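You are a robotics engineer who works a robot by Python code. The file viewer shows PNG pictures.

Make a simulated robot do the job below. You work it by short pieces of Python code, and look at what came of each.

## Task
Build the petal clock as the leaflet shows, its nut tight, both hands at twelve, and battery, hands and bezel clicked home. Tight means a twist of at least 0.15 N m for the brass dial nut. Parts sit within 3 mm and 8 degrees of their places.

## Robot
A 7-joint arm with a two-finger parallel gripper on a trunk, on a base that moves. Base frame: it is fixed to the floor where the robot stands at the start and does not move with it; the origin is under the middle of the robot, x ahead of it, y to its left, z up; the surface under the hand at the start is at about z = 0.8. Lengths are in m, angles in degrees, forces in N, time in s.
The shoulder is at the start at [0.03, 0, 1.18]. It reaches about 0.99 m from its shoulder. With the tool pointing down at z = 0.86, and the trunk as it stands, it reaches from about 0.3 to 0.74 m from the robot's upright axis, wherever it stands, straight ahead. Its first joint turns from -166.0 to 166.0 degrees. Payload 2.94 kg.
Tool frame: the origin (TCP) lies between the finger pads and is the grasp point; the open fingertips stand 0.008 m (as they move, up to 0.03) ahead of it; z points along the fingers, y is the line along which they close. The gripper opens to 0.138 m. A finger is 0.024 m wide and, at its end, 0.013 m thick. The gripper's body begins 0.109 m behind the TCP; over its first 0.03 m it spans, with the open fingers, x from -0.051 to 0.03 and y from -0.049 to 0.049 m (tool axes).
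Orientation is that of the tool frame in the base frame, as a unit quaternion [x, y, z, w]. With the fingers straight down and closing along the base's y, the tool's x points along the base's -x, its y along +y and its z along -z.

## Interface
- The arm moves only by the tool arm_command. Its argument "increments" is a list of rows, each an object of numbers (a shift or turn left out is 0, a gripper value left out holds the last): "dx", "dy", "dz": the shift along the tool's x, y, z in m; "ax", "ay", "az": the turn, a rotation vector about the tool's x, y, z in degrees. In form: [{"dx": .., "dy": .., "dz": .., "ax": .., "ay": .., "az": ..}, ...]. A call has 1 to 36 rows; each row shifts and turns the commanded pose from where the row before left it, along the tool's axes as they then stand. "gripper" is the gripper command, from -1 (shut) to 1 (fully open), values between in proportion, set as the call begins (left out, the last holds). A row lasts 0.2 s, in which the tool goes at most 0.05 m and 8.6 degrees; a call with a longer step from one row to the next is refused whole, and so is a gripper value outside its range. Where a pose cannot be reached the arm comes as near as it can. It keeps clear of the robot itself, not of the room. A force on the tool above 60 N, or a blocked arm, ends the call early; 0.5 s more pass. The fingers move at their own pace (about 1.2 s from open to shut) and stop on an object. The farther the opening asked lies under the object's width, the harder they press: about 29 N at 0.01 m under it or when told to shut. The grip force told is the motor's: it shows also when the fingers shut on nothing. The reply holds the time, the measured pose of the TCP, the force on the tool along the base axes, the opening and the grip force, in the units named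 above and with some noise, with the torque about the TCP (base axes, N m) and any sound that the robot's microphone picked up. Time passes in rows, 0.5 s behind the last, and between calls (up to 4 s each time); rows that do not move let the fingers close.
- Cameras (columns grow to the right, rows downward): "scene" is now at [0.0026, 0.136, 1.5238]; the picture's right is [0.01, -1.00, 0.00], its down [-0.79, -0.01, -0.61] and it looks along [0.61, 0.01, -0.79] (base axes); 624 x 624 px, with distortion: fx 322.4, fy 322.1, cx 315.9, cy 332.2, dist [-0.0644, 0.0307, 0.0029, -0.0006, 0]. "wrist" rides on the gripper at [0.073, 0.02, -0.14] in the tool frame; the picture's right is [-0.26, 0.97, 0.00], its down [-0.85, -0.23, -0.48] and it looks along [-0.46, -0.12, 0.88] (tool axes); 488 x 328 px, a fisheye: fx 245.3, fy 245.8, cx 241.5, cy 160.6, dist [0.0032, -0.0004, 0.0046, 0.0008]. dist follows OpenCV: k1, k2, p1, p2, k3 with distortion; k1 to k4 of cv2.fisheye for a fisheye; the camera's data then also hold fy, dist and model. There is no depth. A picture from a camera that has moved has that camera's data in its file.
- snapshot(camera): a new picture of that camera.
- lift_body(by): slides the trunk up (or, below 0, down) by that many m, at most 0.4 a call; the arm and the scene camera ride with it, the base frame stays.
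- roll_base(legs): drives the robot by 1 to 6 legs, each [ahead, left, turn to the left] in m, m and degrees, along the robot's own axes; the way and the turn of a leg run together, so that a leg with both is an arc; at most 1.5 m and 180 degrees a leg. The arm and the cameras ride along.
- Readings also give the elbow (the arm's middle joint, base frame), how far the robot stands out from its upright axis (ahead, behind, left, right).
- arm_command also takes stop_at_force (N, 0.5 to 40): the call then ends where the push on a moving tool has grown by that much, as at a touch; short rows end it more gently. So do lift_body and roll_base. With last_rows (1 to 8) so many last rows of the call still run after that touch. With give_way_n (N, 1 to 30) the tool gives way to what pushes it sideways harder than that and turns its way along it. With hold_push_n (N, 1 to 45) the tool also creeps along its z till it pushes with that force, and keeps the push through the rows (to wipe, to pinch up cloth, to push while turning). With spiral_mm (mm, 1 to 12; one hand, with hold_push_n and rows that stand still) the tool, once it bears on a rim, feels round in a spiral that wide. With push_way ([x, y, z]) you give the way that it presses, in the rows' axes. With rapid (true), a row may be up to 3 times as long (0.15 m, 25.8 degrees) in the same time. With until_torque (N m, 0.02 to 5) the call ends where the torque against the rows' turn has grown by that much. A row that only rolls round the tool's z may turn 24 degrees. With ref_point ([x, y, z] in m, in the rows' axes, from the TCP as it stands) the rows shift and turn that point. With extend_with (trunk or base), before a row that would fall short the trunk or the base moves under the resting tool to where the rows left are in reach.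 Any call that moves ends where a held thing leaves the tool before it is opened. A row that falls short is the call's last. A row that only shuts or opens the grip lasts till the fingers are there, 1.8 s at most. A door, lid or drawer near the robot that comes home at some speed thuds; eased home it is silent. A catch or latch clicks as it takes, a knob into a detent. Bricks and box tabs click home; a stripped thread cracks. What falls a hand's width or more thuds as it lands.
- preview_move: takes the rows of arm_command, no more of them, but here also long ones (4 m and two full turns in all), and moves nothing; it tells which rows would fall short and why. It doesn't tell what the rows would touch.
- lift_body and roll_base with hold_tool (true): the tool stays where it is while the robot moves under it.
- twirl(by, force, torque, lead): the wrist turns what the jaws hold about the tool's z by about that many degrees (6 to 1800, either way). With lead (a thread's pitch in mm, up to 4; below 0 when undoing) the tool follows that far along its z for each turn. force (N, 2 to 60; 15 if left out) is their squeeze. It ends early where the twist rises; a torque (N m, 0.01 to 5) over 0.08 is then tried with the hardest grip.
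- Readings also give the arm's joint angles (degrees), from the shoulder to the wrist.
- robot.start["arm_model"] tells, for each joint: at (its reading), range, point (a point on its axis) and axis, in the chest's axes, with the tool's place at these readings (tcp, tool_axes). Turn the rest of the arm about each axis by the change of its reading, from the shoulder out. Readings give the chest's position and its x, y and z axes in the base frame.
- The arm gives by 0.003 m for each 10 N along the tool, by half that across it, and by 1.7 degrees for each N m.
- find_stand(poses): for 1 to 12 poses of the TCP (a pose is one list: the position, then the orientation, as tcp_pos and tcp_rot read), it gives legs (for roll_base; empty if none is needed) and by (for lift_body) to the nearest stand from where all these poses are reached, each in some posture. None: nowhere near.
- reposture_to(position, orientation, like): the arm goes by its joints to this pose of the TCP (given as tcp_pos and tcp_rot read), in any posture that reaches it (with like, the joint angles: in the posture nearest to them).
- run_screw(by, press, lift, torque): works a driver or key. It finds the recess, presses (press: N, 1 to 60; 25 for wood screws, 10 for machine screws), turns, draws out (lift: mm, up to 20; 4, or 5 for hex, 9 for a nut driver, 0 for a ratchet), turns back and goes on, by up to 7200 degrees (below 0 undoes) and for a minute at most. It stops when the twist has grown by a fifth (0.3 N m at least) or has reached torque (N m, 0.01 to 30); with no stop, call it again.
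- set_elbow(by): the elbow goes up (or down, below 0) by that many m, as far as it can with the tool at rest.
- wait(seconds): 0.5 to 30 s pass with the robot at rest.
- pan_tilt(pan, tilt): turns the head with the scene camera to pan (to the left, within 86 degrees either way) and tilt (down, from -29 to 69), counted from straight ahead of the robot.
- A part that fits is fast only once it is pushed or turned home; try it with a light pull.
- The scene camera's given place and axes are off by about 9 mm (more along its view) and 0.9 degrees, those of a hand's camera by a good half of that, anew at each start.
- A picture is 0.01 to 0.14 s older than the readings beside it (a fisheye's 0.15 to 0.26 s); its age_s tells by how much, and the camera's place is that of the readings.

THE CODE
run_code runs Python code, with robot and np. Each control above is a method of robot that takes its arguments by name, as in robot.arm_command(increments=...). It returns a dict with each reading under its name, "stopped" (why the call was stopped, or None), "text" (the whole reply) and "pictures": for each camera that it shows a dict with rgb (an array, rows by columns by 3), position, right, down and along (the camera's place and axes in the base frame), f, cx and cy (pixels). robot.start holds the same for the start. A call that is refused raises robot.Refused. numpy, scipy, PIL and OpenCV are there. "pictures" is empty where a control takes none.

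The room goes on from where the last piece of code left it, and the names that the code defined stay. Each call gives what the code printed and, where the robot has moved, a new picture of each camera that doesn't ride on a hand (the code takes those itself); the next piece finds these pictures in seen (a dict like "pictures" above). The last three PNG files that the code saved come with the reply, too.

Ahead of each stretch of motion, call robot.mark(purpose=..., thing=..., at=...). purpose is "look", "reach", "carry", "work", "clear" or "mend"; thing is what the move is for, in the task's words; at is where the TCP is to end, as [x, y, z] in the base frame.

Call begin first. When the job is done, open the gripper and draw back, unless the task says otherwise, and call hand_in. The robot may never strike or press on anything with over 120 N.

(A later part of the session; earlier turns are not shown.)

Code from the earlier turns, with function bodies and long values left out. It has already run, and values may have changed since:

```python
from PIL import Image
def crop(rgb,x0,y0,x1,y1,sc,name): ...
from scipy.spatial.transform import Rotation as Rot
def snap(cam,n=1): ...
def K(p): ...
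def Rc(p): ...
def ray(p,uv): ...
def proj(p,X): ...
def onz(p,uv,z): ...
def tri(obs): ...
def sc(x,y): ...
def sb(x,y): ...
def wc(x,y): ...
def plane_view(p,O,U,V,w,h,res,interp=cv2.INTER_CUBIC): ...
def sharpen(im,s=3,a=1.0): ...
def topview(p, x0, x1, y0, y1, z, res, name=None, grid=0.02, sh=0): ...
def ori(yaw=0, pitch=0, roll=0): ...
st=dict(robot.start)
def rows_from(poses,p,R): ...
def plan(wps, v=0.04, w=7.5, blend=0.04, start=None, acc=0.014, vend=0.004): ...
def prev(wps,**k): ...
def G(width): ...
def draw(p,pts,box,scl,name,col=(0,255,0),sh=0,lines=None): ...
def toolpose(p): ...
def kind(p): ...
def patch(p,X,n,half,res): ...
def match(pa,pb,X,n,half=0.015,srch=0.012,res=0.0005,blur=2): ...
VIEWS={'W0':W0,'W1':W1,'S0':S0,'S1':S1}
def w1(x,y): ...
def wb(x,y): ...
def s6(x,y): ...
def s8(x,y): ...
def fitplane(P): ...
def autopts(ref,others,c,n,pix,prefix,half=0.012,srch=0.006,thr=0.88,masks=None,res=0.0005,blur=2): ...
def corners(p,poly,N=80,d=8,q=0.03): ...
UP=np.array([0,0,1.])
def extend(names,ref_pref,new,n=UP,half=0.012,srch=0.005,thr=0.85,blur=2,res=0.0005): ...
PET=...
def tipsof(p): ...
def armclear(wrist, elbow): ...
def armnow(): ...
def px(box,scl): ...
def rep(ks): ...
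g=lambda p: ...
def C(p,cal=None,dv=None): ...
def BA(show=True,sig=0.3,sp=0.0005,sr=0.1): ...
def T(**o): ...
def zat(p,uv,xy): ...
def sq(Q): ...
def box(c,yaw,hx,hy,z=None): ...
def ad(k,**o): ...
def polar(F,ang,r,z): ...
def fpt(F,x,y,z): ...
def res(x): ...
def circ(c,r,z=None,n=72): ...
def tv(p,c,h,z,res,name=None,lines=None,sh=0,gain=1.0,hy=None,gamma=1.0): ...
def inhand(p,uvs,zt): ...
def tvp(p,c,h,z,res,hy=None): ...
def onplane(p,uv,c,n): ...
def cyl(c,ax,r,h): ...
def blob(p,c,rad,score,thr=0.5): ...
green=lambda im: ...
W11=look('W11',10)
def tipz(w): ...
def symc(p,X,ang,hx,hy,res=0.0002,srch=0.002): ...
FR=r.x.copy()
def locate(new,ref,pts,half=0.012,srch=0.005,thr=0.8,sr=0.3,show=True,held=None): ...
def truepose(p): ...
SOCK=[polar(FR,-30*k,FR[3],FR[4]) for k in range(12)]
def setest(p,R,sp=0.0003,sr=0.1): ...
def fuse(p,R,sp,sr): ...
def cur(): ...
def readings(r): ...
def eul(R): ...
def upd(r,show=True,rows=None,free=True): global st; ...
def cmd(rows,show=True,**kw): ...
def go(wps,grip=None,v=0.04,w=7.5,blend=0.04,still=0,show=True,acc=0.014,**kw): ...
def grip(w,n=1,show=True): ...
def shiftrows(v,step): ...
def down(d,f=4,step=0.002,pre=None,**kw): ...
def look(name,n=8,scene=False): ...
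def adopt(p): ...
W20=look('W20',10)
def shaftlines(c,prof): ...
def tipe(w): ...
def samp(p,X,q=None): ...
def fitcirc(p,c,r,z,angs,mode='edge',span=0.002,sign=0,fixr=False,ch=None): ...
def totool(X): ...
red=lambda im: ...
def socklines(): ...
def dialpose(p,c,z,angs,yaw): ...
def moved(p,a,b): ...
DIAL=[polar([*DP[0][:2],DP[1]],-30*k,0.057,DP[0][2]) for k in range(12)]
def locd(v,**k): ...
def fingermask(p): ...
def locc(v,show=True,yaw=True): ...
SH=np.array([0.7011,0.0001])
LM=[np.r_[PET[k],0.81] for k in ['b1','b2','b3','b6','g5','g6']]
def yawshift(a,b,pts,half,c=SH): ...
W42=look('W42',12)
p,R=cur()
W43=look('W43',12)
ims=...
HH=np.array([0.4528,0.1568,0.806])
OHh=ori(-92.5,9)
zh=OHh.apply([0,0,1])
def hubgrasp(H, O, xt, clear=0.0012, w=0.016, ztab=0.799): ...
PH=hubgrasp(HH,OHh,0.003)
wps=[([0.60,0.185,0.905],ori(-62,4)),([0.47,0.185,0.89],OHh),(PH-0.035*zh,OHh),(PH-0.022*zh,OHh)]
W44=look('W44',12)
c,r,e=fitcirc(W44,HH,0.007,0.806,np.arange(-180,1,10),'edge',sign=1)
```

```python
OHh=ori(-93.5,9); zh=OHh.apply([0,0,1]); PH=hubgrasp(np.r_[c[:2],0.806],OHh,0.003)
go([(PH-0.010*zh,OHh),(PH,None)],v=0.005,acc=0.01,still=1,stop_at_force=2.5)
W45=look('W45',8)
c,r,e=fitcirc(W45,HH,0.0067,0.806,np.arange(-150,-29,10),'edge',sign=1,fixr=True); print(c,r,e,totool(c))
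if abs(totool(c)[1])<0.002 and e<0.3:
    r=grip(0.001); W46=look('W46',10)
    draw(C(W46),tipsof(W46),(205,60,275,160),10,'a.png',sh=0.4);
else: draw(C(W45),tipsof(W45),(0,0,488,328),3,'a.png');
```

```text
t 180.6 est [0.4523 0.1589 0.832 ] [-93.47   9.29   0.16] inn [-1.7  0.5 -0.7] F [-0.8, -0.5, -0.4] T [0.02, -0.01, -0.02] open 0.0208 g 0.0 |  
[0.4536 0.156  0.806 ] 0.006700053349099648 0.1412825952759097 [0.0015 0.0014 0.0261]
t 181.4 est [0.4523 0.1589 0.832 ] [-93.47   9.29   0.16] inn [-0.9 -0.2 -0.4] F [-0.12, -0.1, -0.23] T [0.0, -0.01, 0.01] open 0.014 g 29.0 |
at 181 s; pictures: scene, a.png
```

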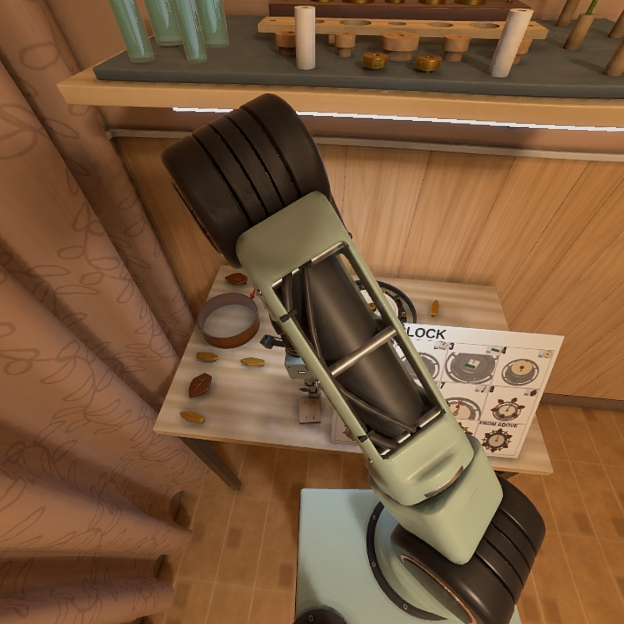

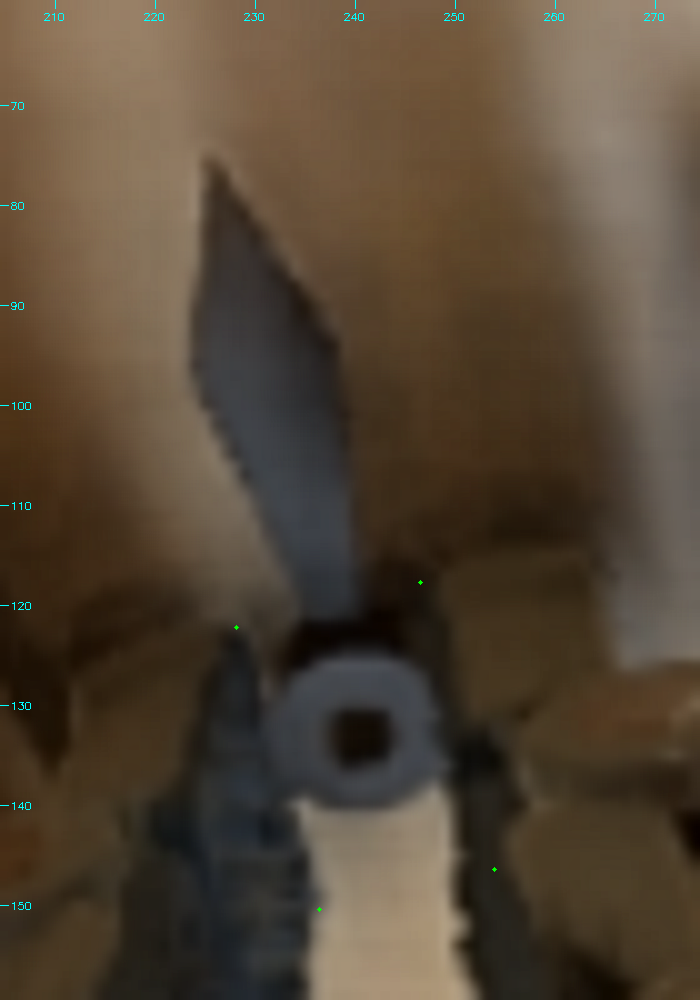

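```python
c,r,e=fitcirc(W46,np.r_[cur()[0][:2]+cur()[1].apply([0.0015,0,0.026])[:2],0],0.0024,0.806,np.arange(0,360,15),'edge',span=0.0012,sign=1); print(c,r,e,totool(c))
b=px((205,60),10); tip=onz(C(W46),b(208,152),0.8003)[0]; wid=onz(C(W46),[b(190,365),b(340,345)],0.8003).mean(0)
hy=[np.degrees(np.arctan2(*(q-c)[[1,0]])) for q in(tip,wid)]; print(tip,hy)
p0,Rg=cur(); HT=totool(c); HB=totool(c-[0,0,0.007]); OP=Rot.from_euler('z',FR[2]-np.mean(hy),degrees=True)*Rg; print(eul(OP))
def at(X,O,local): return np.array(X)-O.apply(local)
P1=at([*SH,0.868],OP,HB)
robot.mark(purpose='carry',thing='black hour hand',at=at([*SH,0.845],OP,HB).tolist())
wps=[(p0-0.045*zh,Rg),([0.55,0.20,0.91],ori(-115,9)),([0.69,0.04,0.92],ori(-175,9)),(P1+[0,0,0.012],OP),(P1,OP)]
prev(wps)
go(wps,still=2); armnow()
W47=look('W47',12); locc('W47'); adopt(W47); print('hub bottom',cur()[0]+cur()[1].apply(HB))
draw(C(W47),None,(0,0,488,328),3,'a.png',lines=socklines());
Image.fromarray(np.hstack([draw(C(VIEWS[v]),None,(205,60,275,160),10,None,sh=0.4) for v in ['W46','W47']])).save('b.png')
```

```text
[0.4524 0.1568 0.806 ] 0.00250686252869453 0.13028810414619654 [0.0021 0.0002 0.026 ]
[0.4559 0.2013 0.8003] [np.float64(85.55788526730524), np.float64(85.56755824332609)]
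[176.     9.29   0.16]
every row is in reach
t 185.3 est [0.7029 0.0003 0.9009] [176.06   9.05  -0.07] inn [-0.5  0.2 -0.1] F [-0.15, 0.0, -0.2] T [-0.01, 0.02, 0.0] open 0.014 g 28.8 |  
elbow [0.4378 0.0982 1.3082] swivel -35.3 clear shelf,leaflet (np.float64(0.099), np.float64(0.208)) q [-18.5, 65.2, -39.5, 65.0, 37.7, 71.4, 163.1]
locc W47 85 res 0.08 shift mm [ 1.89 -0.49  0.04] dyaw 0.03 -> [ 0.7048 -0.0002  0.901 ] [176.09   9.05  -0.07]
hub bottom [ 0.7028 -0.0001  0.8679]
at 185 s; pictures: scene, a.png, b.png
```

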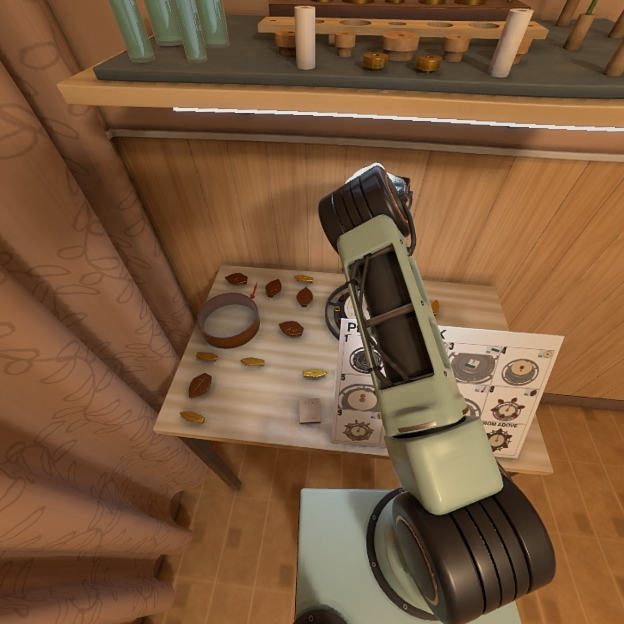

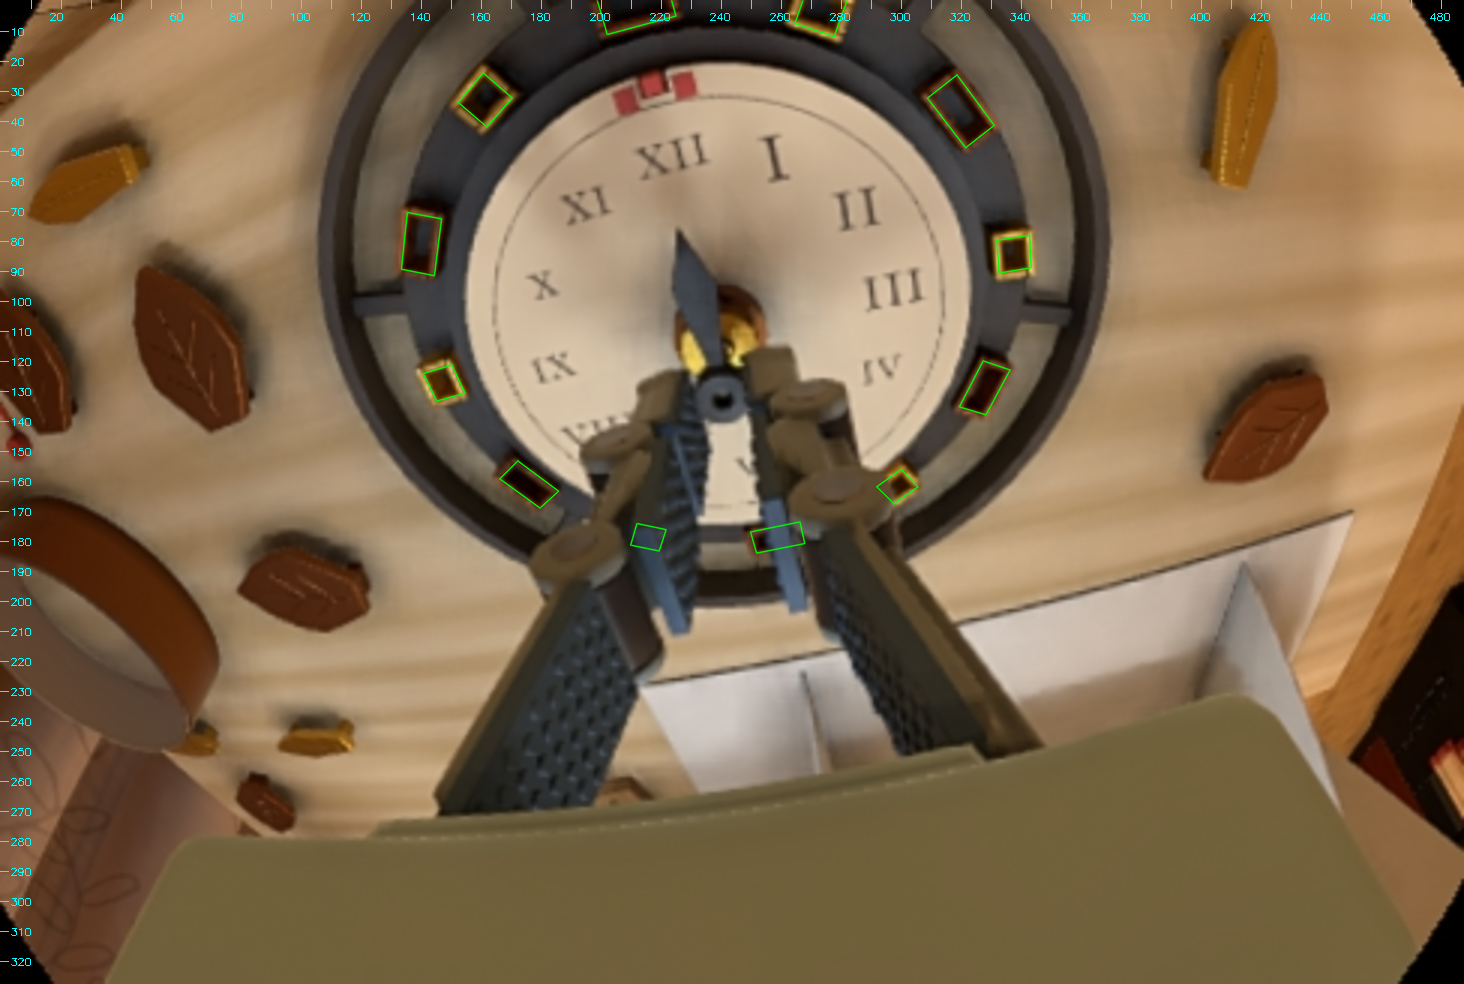

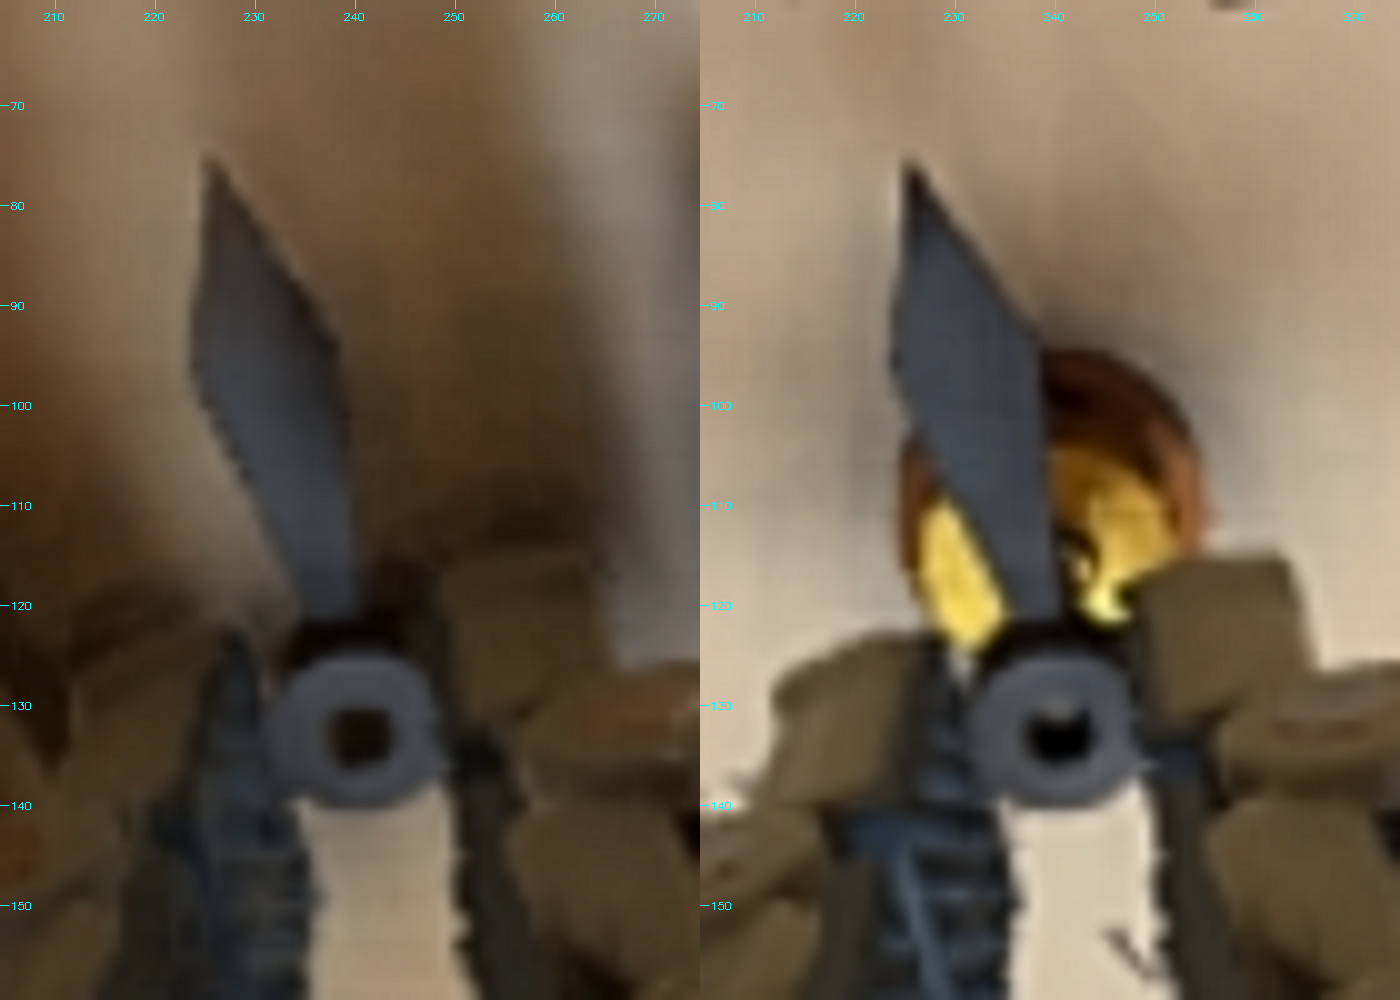

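```python
go([(at([*SH,0.863],OP,HB),OP),(at([*SH,0.853],OP,HB),None)],v=0.003,acc=0.01,still=2,stop_at_force=2)
W48=look('W48',12); locc('W48'); adopt(W48); print('hub bottom',cur()[0]+cur()[1].apply(HB))
draw(C(W48),None,(220,105,260,150),22,'b.png',sh=0.4,lines=shaftlines(SH,[(0.011,0.8445),(0.0015,0.858)]));
```

```text
t 187.6 est [0.7005 0.0024 0.8862] [176.12   9.55  -0.  ] inn None F [0.38, -0.07, 1.96] T [0.0, -0.01, 0.0] open 0.014 g 28.9 | stopped in row 8: the force on the tool changed by as much a {'stopped in row 8': "the force on the tool changed by as much as was asked; the commanded pose now lies on the row's line, as far along as the tool got"}
locc W48 83 res 0.076 shift mm [ 1.85 -1.21  0.58] dyaw -0.06 -> [0.7023 0.0012 0.8868] [176.06   9.55  -0.  ]
hub bottom [0.7    0.0012 0.8538]
at 188 s; pictures: scene, b.png
```

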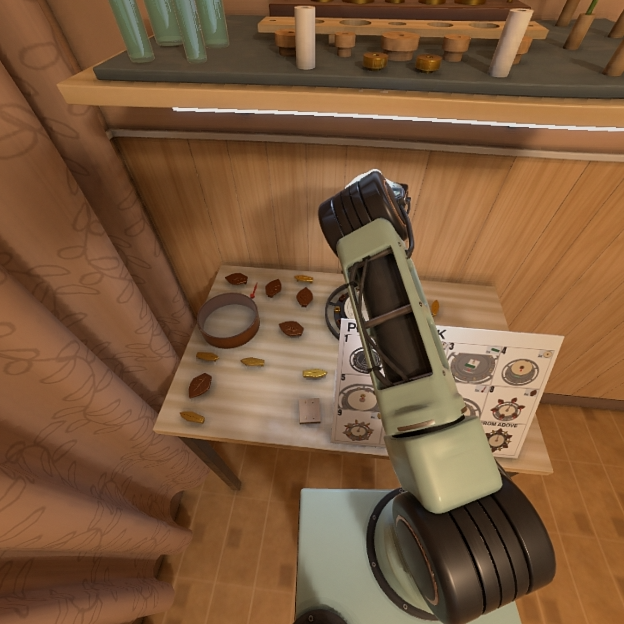

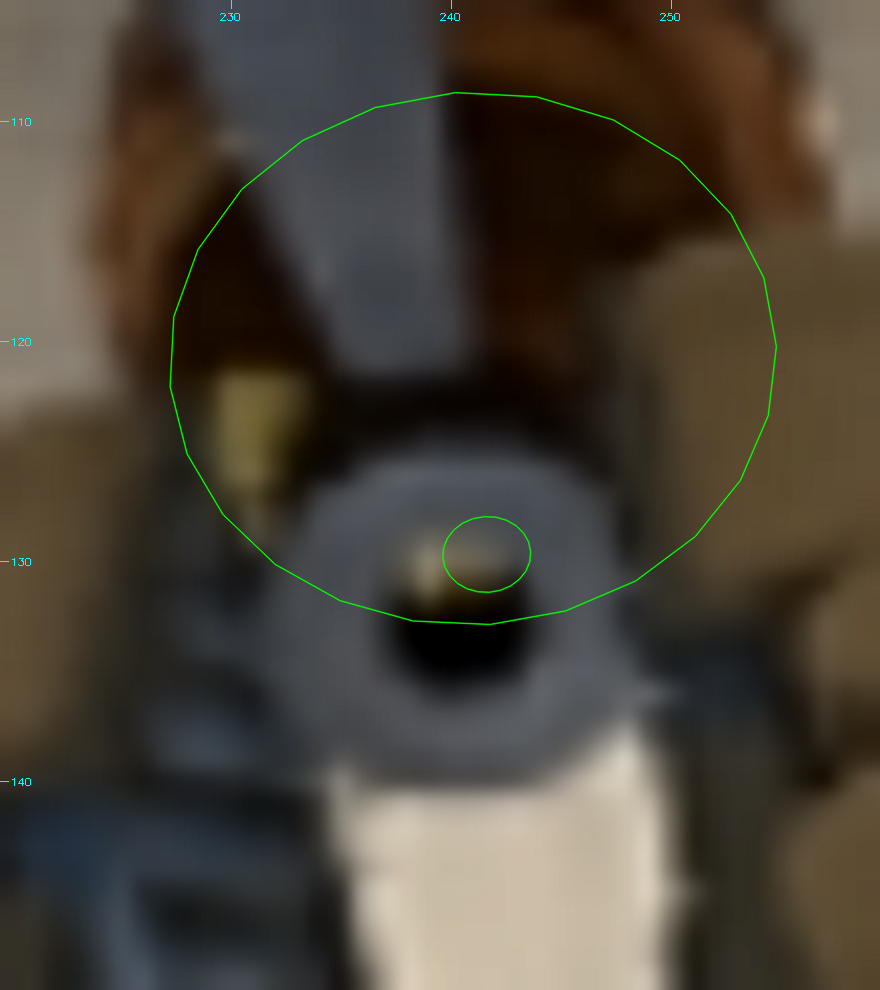

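```python
r=cmd(shiftrows([0.0003,-0.0003,0.001],0.002)+shiftrows([0.0005,-0.0005,0],0.002)+shiftrows([0,0,-0.009],0.001),stop_at_force=5)
W49=look('W49',12); locc('W49'); adopt(W49); print('hub bottom',cur()[0]+cur()[1].apply(HB))
Image.fromarray(np.hstack([draw(C(W49),None,(220,105,260,150),20,None,sh=0.4,lines=shaftlines(SH,[(0.011,0.8445),(0.0015,0.858)])),draw(C(W49),None,(205,60,275,160),9,None,sh=0.4)])).save('b.png')
```

```text
t 190.1 est [0.7028 0.0004 0.8787] [176.09   9.53  -0.  ] inn [-1.6 -0.1 -0.6] F [-0.8, -0.7, 2.2] T [-0.09, -0.02, 0.02] open 0.014 g 29.1 |  {'heard': 'snap'}
locc W49 83 res 0.086 shift mm [0.51 0.25 0.94] dyaw -0.02 -> [0.7033 0.0006 0.8796] [176.07   9.53  -0.  ]
hub bottom [0.701  0.0006 0.8466]
at 190 s; pictures: scene, b.png
```

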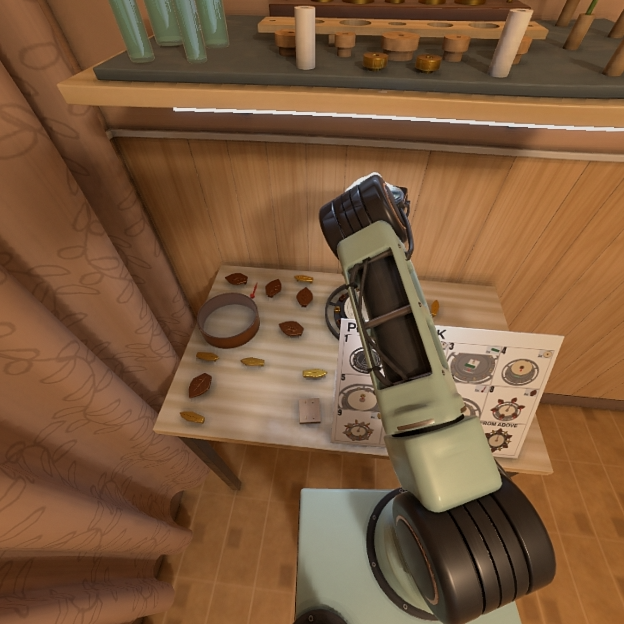

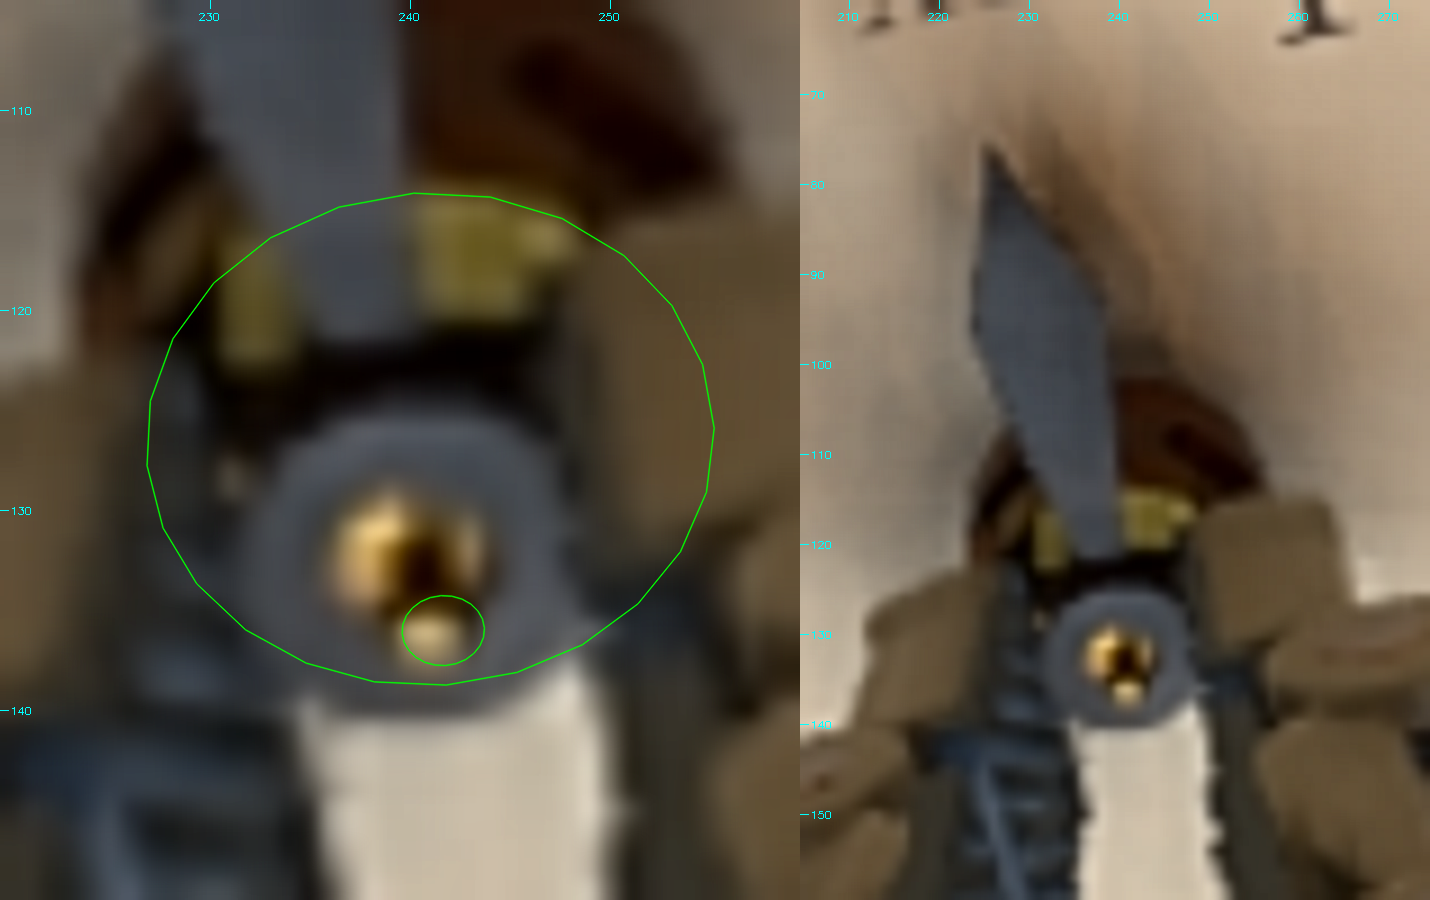

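```python
robot.mark(purpose='work',thing='black hour hand',at=cur()[0].tolist())
r=cmd(shiftrows([0,0,0.002],0.001)+[dict(dx=0)]*3)
W50=look('W50',12); locc('W50'); print('hub bottom',truepose(W50)[0]+truepose(W50)[1].apply(HB))
Image.fromarray(np.hstack([draw(C(VIEWS[v]),None,(220,105,260,150),18,None,sh=0.4) for v in ['W49','W50']])).save('b.png')
```

```text
t 191.2 est [0.7029 0.0005 0.881 ] [176.1    9.53  -0.01] inn [-1.7 -0.5 -2.9] F [0.57, 0.04, -1.47] T [-0.02, -0.02, -0.03] open 0.014 g 29.0 |  
locc W50 83 res 0.118 shift mm [ 0.45 -0.35 -2.37] dyaw -0.12 -> [0.7034 0.0002 0.8787] [175.98   9.53  -0.01]
hub bottom [0.7011 0.0002 0.8457]
at 191 s; pictures: scene, b.png
```

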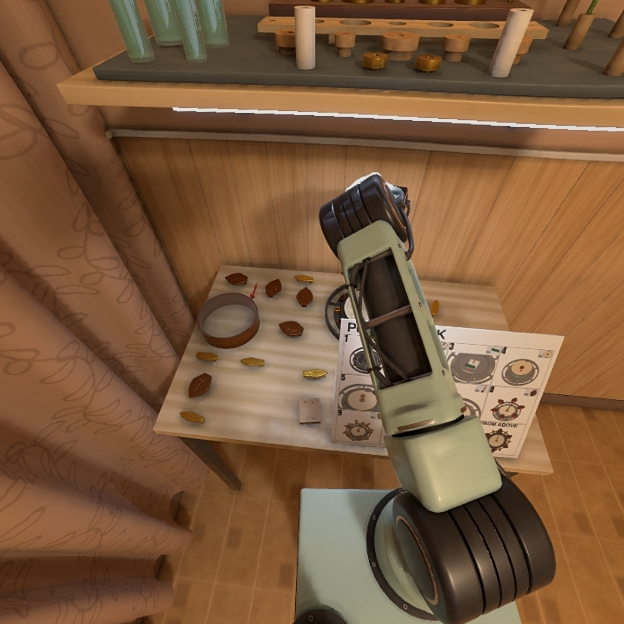

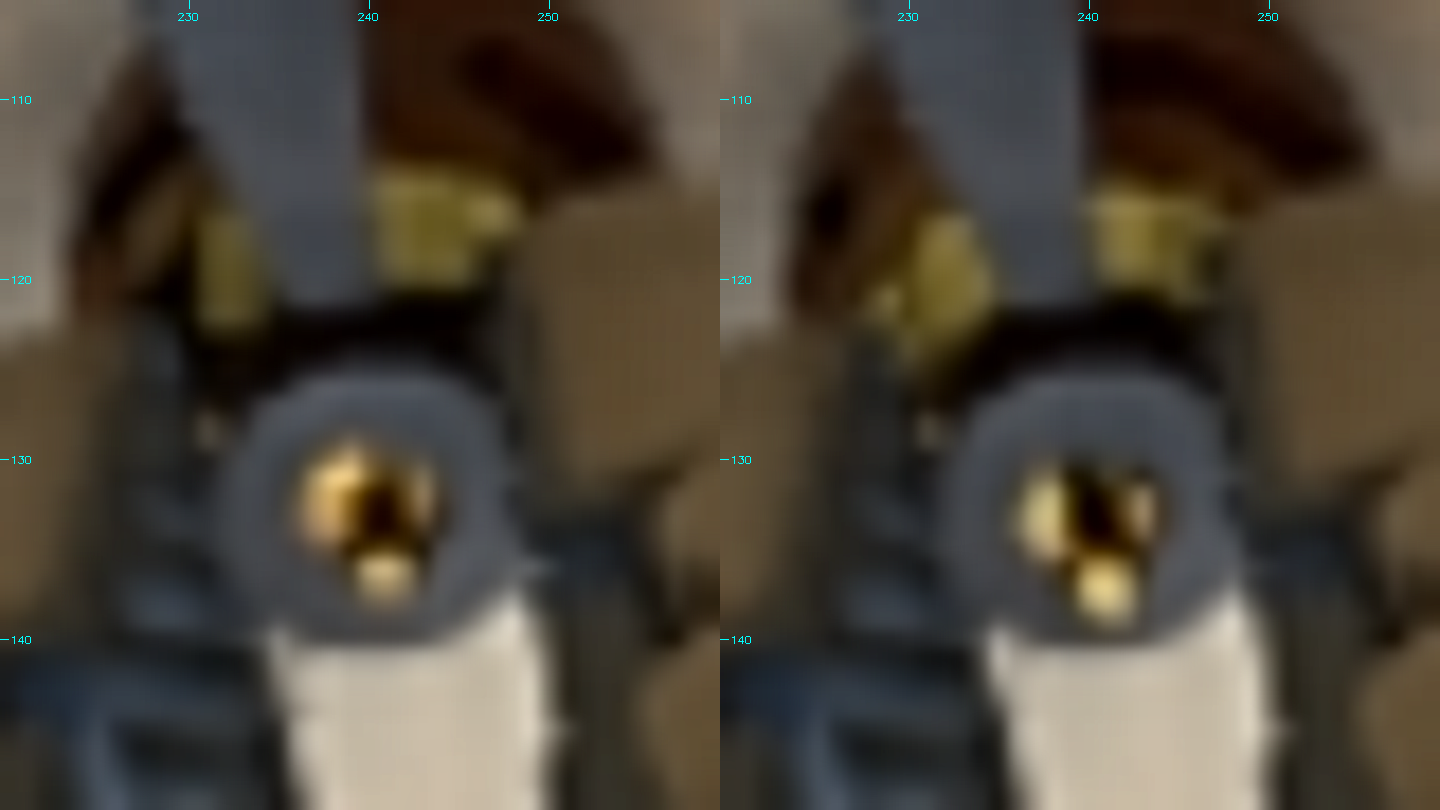

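```python
setest(*readings(st),0.0006,0.14)
robot.mark(purpose='clear',thing='black hour hand',at=[0.705,0.0,0.91])
grip(0.022)
p,R=cur(); go([(p+[0.002,0,0.03],None)],v=0.02,still=2)
W51=look('W51',12); locc('W51'); adopt(W51)
tv(W51,SH+[0.02,0],0.065,0.846,0.00012,'a.png',sh=6,lines=[[np.r_[SH,0.8465],polar([*SH,FR[2]],0,0.06,0.8465)],circ(SH,0.007,0.8525),circ(SH,0.0015,0.858)]);
draw(C(W44),None,(0,90,170,328),5,'b.png',sh=0.5);
Image.fromarray(np.vstack([draw(C(W20),None,(0,0,220,110),6,None,sh=0.5),draw(C(W11),None,(0,0,220,70),6,None,sh=0.5)])).save('c.png')
```

```text
t 192.0 est [0.7016 0.0001 0.8787] [176.14   9.52  -0.02] inn [0.8 0.8 1.1] F [-0.02, 0.01, -0.53] T [0.01, -0.02, 0.0] open 0.0221 g 0.2 |  
t 193.3 est [0.7034 0.0002 0.9089] [176.14   9.54  -0.03] inn [-0.3  0.3  0.3] F [-0.42, 0.31, 0.38] T [-0.02, 0.02, -0.02] open 0.0221 g 0.0 |  
locc W51 85 res 0.105 shift mm [2.18 0.51 0.57] dyaw -0.09 -> [0.7056 0.0008 0.9094] [176.05   9.54  -0.03]
at 193 s; pictures: scene, a.png, b.png, c.png
```

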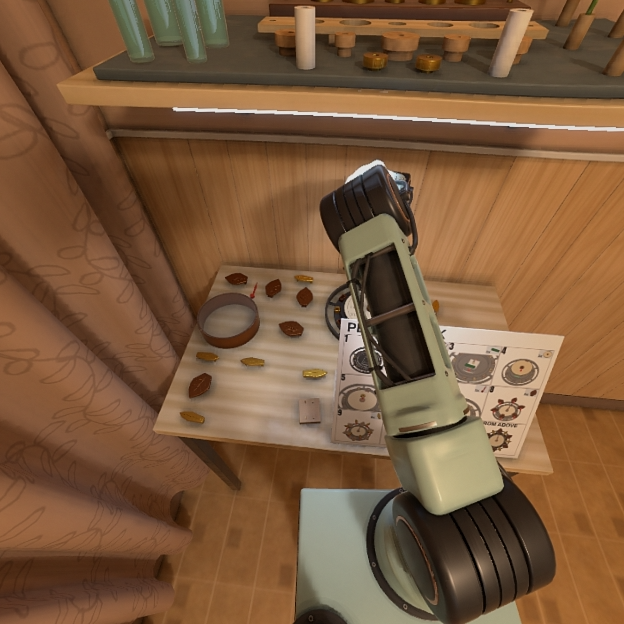

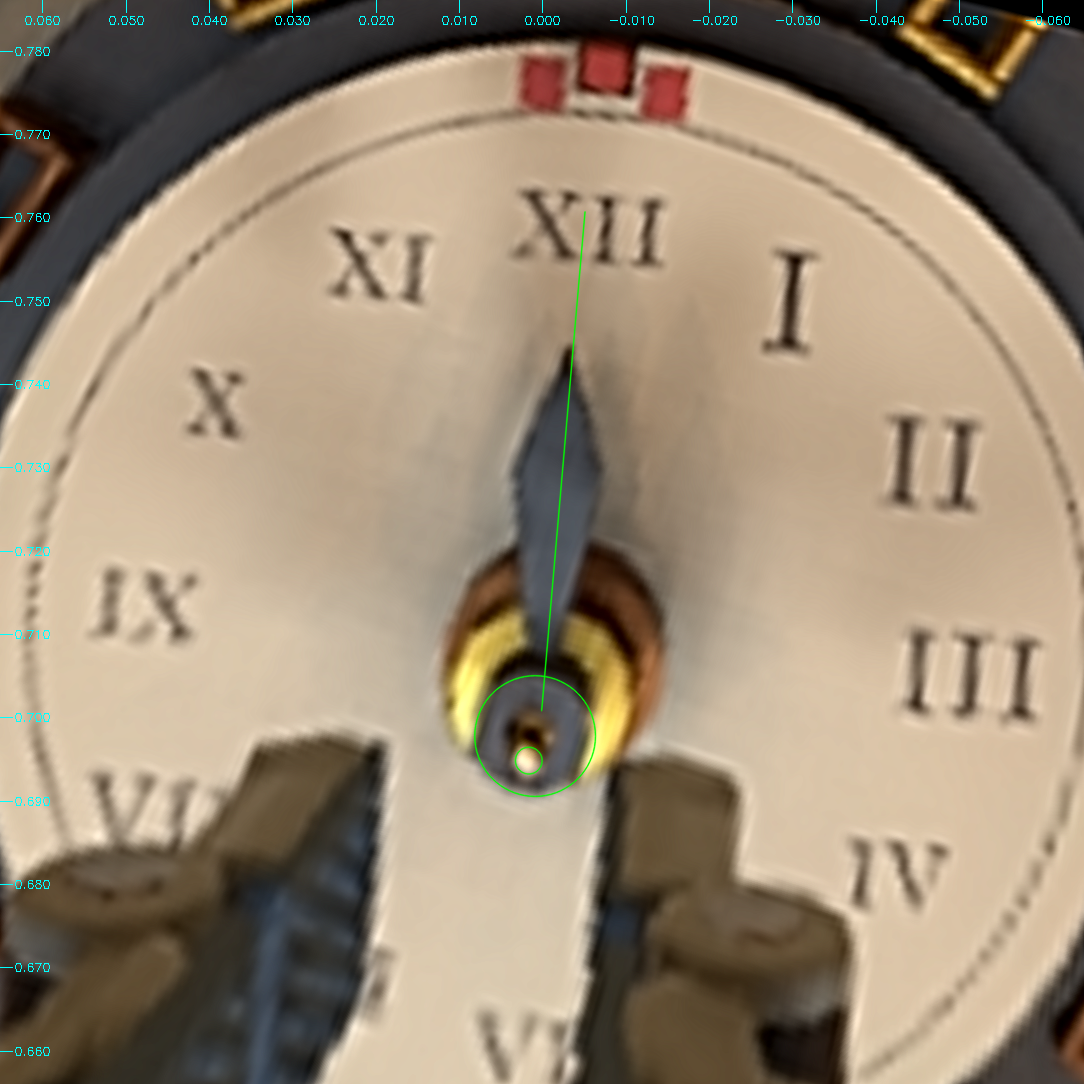

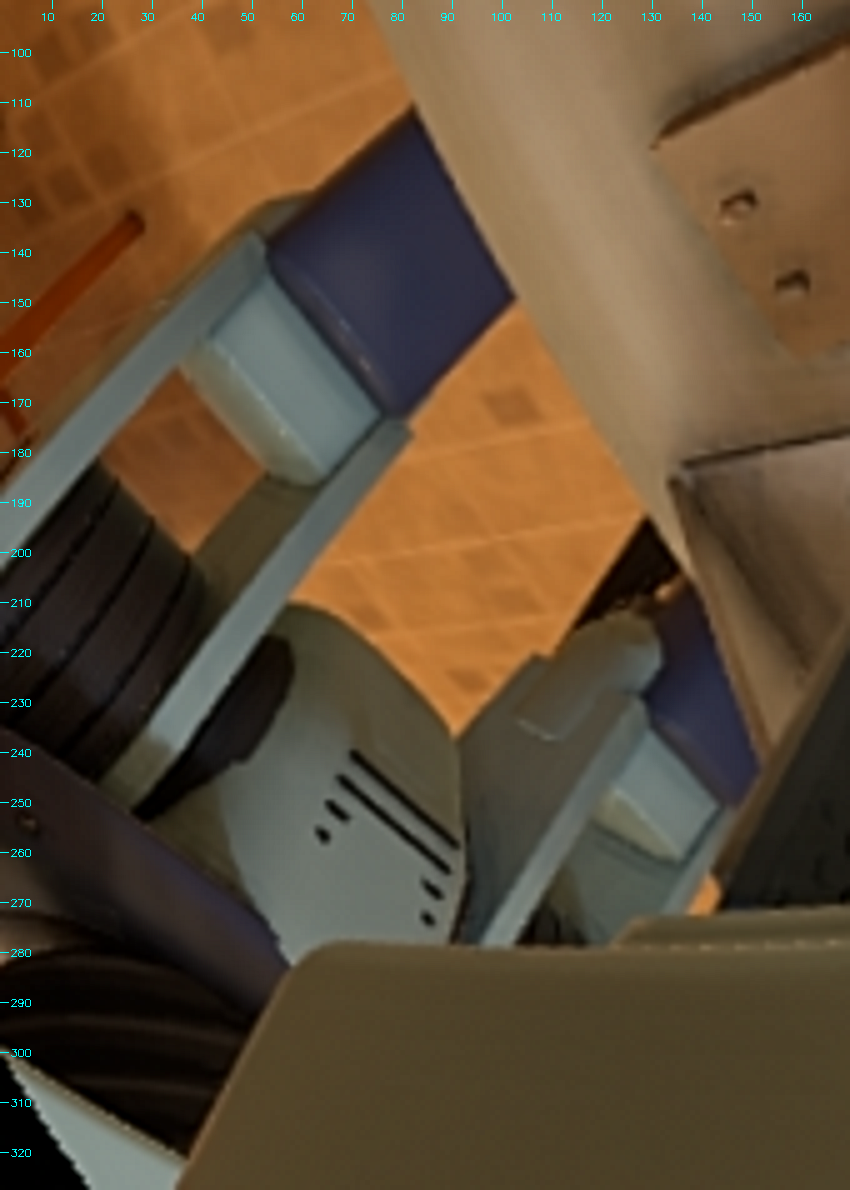

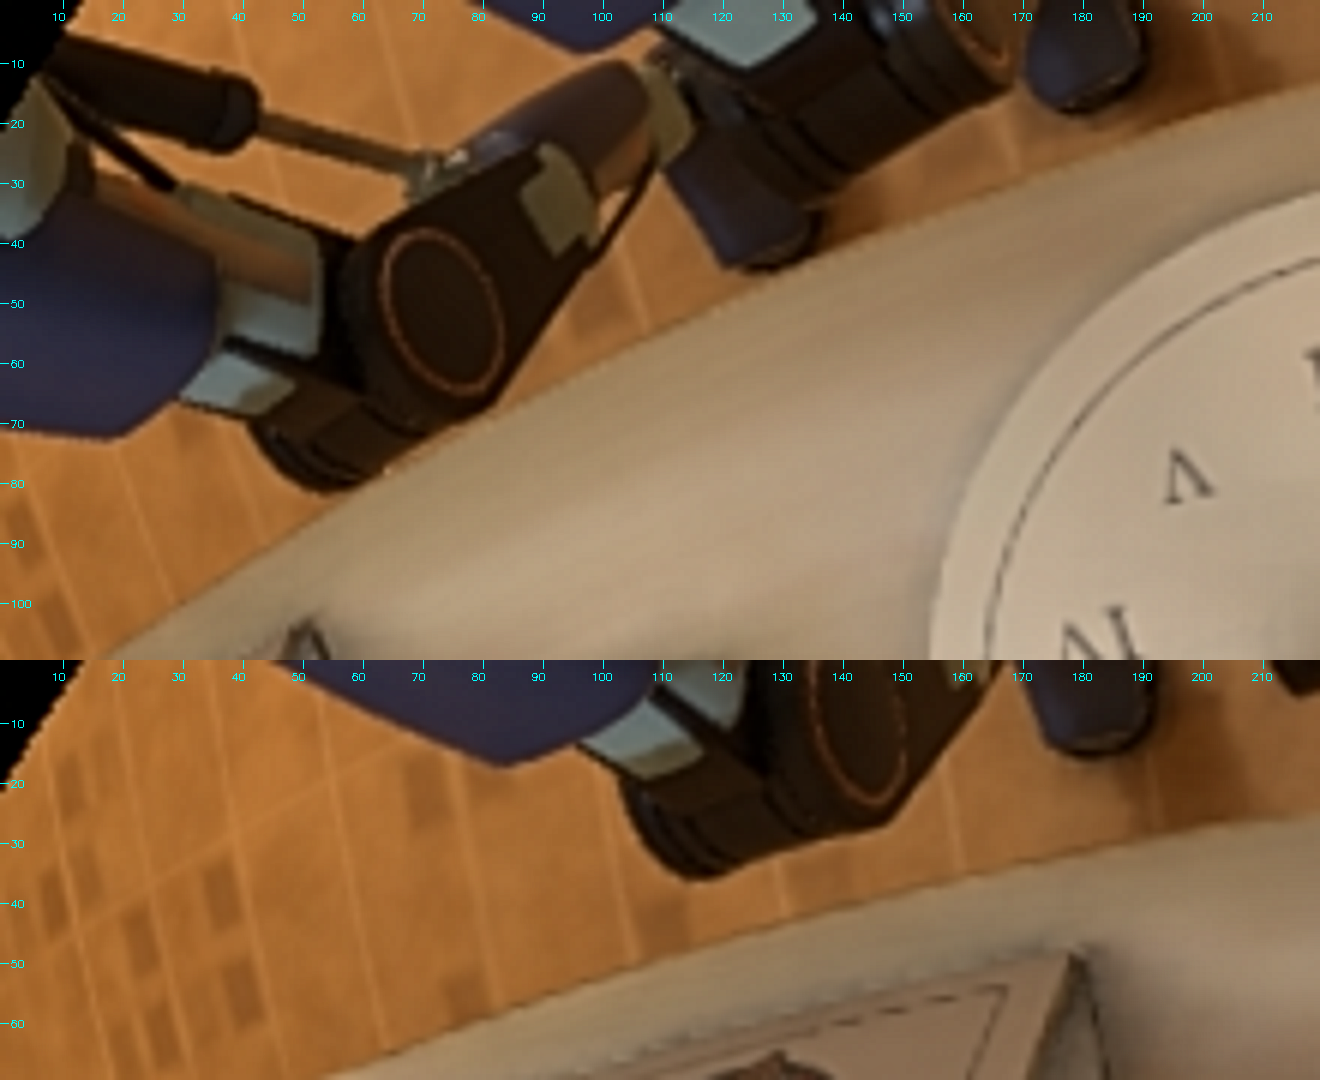

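```python
print('knee',tri([(C(W20),np.array((73.2,51.3))),(C(W11),np.array((142.5,8.7)))]))
LE=np.array([[0.471+0.073*(y-0.11),y,1.066] for y in np.linspace(-0.32,0.112,44)])
def elbow_of(s,w,sw):
    d=np.linalg.norm(w-s); u=(w-s)/d; up=UP-u*u[2]; up/=np.linalg.norm(up); rt=np.cross(u,up); h=np.sqrt(max(0.361**2-d*d/4,0))
    return (s+w)/2+h*(np.cos(np.radians(sw))*up+np.sin(np.radians(sw))*rt),d
def clear2(s,e,w):
    t=np.linspace(0,1,16)[:,None]; P=np.r_[s*(1-t)+e*t,e*(1-t)+w*t]; rad=np.r_[np.full(15,0.05),0.062,0.062,np.full(14,0.042),0.05]
    dx=np.maximum(0.497+0.082*P[:,1]-P[:,0],0); dz=np.maximum(1.378-P[:,2],0)
    return (np.hypot(dx,dz)-rad).min(),(np.linalg.norm(P[:,None]-LE[None],axis=2).min(1)-rad).min()
TG={k:np.array(v) for k,v in PET.items()}; TG['b5']=np.array([0.846,0.41]); TG['min']=np.array([0.772,0.356]); TG['bez']=np.array([0.655,0.33]); TG['c']=SH
for k in range(12): TG['s%d'%k]=polar(FR,-30*k,0.122,0)[:2]
for bx,by in [(0.15,0.2),(0.165,0.18),(0.165,0.15)]:
  for dz in (0,-0.08,-0.11,-0.14):
    s=np.array([bx+0.03,by,1.18+dz]); o=[]
    for k,xy in TG.items():
        for z in (0.835,0.91):
            for sw in (-35,0,35):
                w=np.r_[xy,z+0.272]; e,d=elbow_of(s,w,sw); o.append((k,z,sw,d)+clear2(s,e,w))
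    print(bx,by,dz,'maxd',max(o,key=lambda x:x[3])[0],round(max(x[3] for x in o),3),'mind',round(min(x[3] for x in o),3),'shelf',[(x[0],x[1],x[2],round(x[4],3)) for x in sorted(o,key=lambda x:x[4])[:1]],'leaf',[(x[0],x[1],x[2],round(x[5],3)) for x in sorted(o,key=lambda x:x[5])[:2]])
MH=np.array([0.769,0.356,0.806])
ims=[tv(VIEWS[v],MH+[0.025,0,0],0.045,0.806,0.00013,sh=6,hy=0.02,lines=[circ(MH,0.006),circ(MH,0.006,0.799)]) for v in ['W5','W28','W0','SW2']]
Image.fromarray(np.hstack(ims)).save('a.png')
```

```text
knee (array([ 0.1933, -0.0736,  0.4574]), [array([0., 0.]), array([0., 0.])])
0.15 0.2 0 maxd b5 0.702 mind 0.315 shelf [('s5', 0.835, -35, np.float64(-0.035))] leaf [('g1', 0.835, -35, np.float64(0.019)), ('g1', 0.835, 0, np.float64(0.019))]
0.15 0.2 -0.08 maxd b5 0.703 mind 0.315 shelf [('s4', 0.91, -35, np.float64(0.01))] leaf [('g1', 0.835, -35, np.float64(0.019)), ('g1', 0.835, 0, np.float64(0.019))]
0.15 0.2 -0.11 maxd b5 0.707 mind 0.317 shelf [('s4', 0.91, -35, np.float64(0.03))] leaf [('g1', 0.835, -35, np.float64(0.019)), ('g1', 0.835, 0, np.float64(0.019))]
0.15 0.2 -0.14 maxd b5 0.713 mind 0.322 shelf [('s9', 0.91, 0, np.float64(0.05))] leaf [('g1', 0.835, -35, np.float64(0.019)), ('g1', 0.835, 0, np.float64(0.019))]
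0.165 0.18 0 maxd b5 0.694 mind 0.306 shelf [('s5', 0.835, -35, np.float64(-0.048))] leaf [('g1', 0.835, -35, np.float64(0.019)), ('g1', 0.835, 0, np.float64(0.019))]
0.165 0.18 -0.08 maxd b5 0.695 mind 0.306 shelf [('s4', 0.91, -35, np.float64(-0.001))] leaf [('g1', 0.835, -35, np.float64(0.019)), ('g1', 0.835, 0, np.float64(0.019))]
0.165 0.18 -0.11 maxd b5 0.699 mind 0.308 shelf [('g3', 0.835, 35, np.float64(0.019))] leaf [('g1', 0.835, -35, np.float64(0.019)), ('g1', 0.835, 0, np.float64(0.019))]
0.165 0.18 -0.14 maxd b5 0.705 mind 0.313 shelf [('g3', 0.835, 35, np.float64(0.04))] leaf [('g1', 0.835, -35, np.float64(0.019)), ('g1', 0.835, 0, np.float64(0.019))]
0.165 0.15 0 maxd b5 0.705 mind 0.305 shelf [('s3', 0.91, -35, np.float64(-0.049))] leaf [('g1', 0.835, -35, np.float64(0.019)), ('g1', 0.835, 0, np.float64(0.019))]
0.165 0.15 -0.08 maxd b5 0.706 mind 0.305 shelf [('s10', 0.91, 0, np.float64(-0.001))] leaf [('g1', 0.835, -35, np.float64(0.019)), ('g1', 0.835, 0, np.float64(0.019))]
0.165 0.15 -0.11 maxd b5 0.71 mind 0.307 shelf [('s10', 0.91, 0, np.float64(0.018))] leaf [('g1', 0.835, -35, np.float64(0.019)), ('g1', 0.835, 0, np.float64(0.019))]
0.165 0.15 -0.14 maxd b5 0.715 mind 0.312 shelf [('s10', 0.91, 0, np.float64(0.038))] leaf [('g1', 0.835, -35, np.float64(0.019)), ('g1', 0.835, 0, np.float64(0.019))]
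at 193 s; pictures: a.png
```

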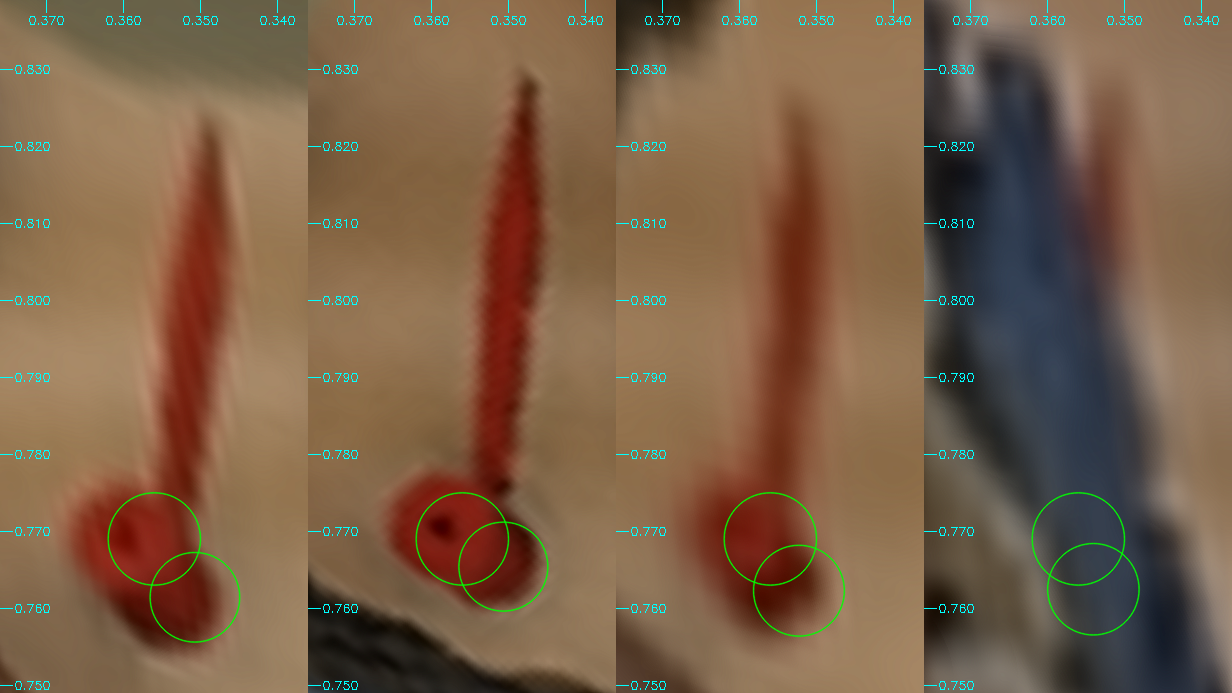

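```python
def armnow():
    p,R=cur(); w=p-0.272*R.apply([0,0,1]); s=np.array(st['chest position'])+[0.03,0,0]; e=np.array(st['elbow'])
    u=(w-s)/np.linalg.norm(w-s); pe=(e-s)-u*((e-s)@u); up=UP-u*u[2]; up/=np.linalg.norm(up); rt=np.cross(u,up)
    print('elbow',e,'swivel',round(np.degrees(np.arctan2(pe@rt,pe@up)),1),'clear shelf,leaflet',np.round(clear2(s,e,w),3),'q',st['joint angles'])
MH=np.array([0.769,0.3585,0.806]); OM=ori(-5.5)
robot.mark(purpose='reach',thing='red minute hand',at=[0.769,0.3585,0.831])
upd(robot.lift_body(by=-0.12,hold_tool=True)); armnow()
go([([0.695,0.06,0.912],ori(-115,5)),([0.688,0.181,0.91],OM)],w=8.2); armnow()
r=upd(robot.roll_base(legs=[[0.079,0.179,0]])); print(r['text']); armnow()
W52=look('W52',10,True)
draw(C(W52),None,(0,0,488,328),3,'a.png',lines=[circ(MH,0.0065)]+socklines());
```

```text
t 195.6 est [ 0.7037 -0.0001  0.9099] [176.11   9.55  -0.05] inn None F [0.3, -0.3, -0.5] T [-0.03, 0.0, 0.0] open 0.0221 g 0.0 |  
elbow [0.413  0.0851 1.2396] swivel -34.1 clear shelf,leaflet [0.104 0.119] q [-18.9, 56.4, -43.0, 60.2, 33.6, 84.5, 165.5]
t 200.9 est [0.6875 0.1814 0.9096] [-5.48  0.07 -0.09] inn [-0.7  0.6 -0.6] F [-0.4, 0.1, -1.2] T [-0.01, 0.0, 0.02] open 0.0221 g 0.0 |  
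elbow [0.3632 0.098  1.3032] swivel -3.9 clear shelf,leaflet [0.079 0.145] q [-19.6, 43.2, -5.1, 72.4, 3.7, 64.4, 19.8]
t 203.2 est [0.7675 0.3593 0.9106] [-5.74  0.1  -0.05] inn None F [-0.3, 0.4, 0.4] T [0.04, 0.01, 0.0] open 0.0221 g 0.0 |  
t: 203.2
tcp_pos: [0.7671, 0.3592, 0.9109]
tcp_rot: [0.05, 0.999, 0.0, 0.001]
ft_force: [-0.3, 0.4, 0.4]
torque: [0.04, 0.01, 0.0]
opening: 0.0221
gripper_force: 0.0
joint angles: [-19.6, 43.2, -5.1, 72.4, 3.7, 64.4, 19.9]
elbow: [0.4472, 0.2764, 1.303]
trunk travel left (down, up): [-0.283, 0.171]
robot x, y, heading: [0.1598, 0.1911, -0.2]
stands out: [0.659, 0.283, 0.283, 0.283]
chest position: [0.1591, 0.1898, 1.0627]
chest axes: [[1.0, -0.0031, 0.0], [0.0031, 1.0, 0.0002], [0.0, -0.0002, 1.0]]
head pan, tilt: [0.7, 52.3]
elbow [0.4472 0.2764 1.303 ] swivel -3.2 clear shelf,leaflet [0.042 0.178] q [-19.6, 43.2, -5.1, 72.4, 3.7, 64.4, 19.9]
at 203 s; pictures: scene, a.png
```

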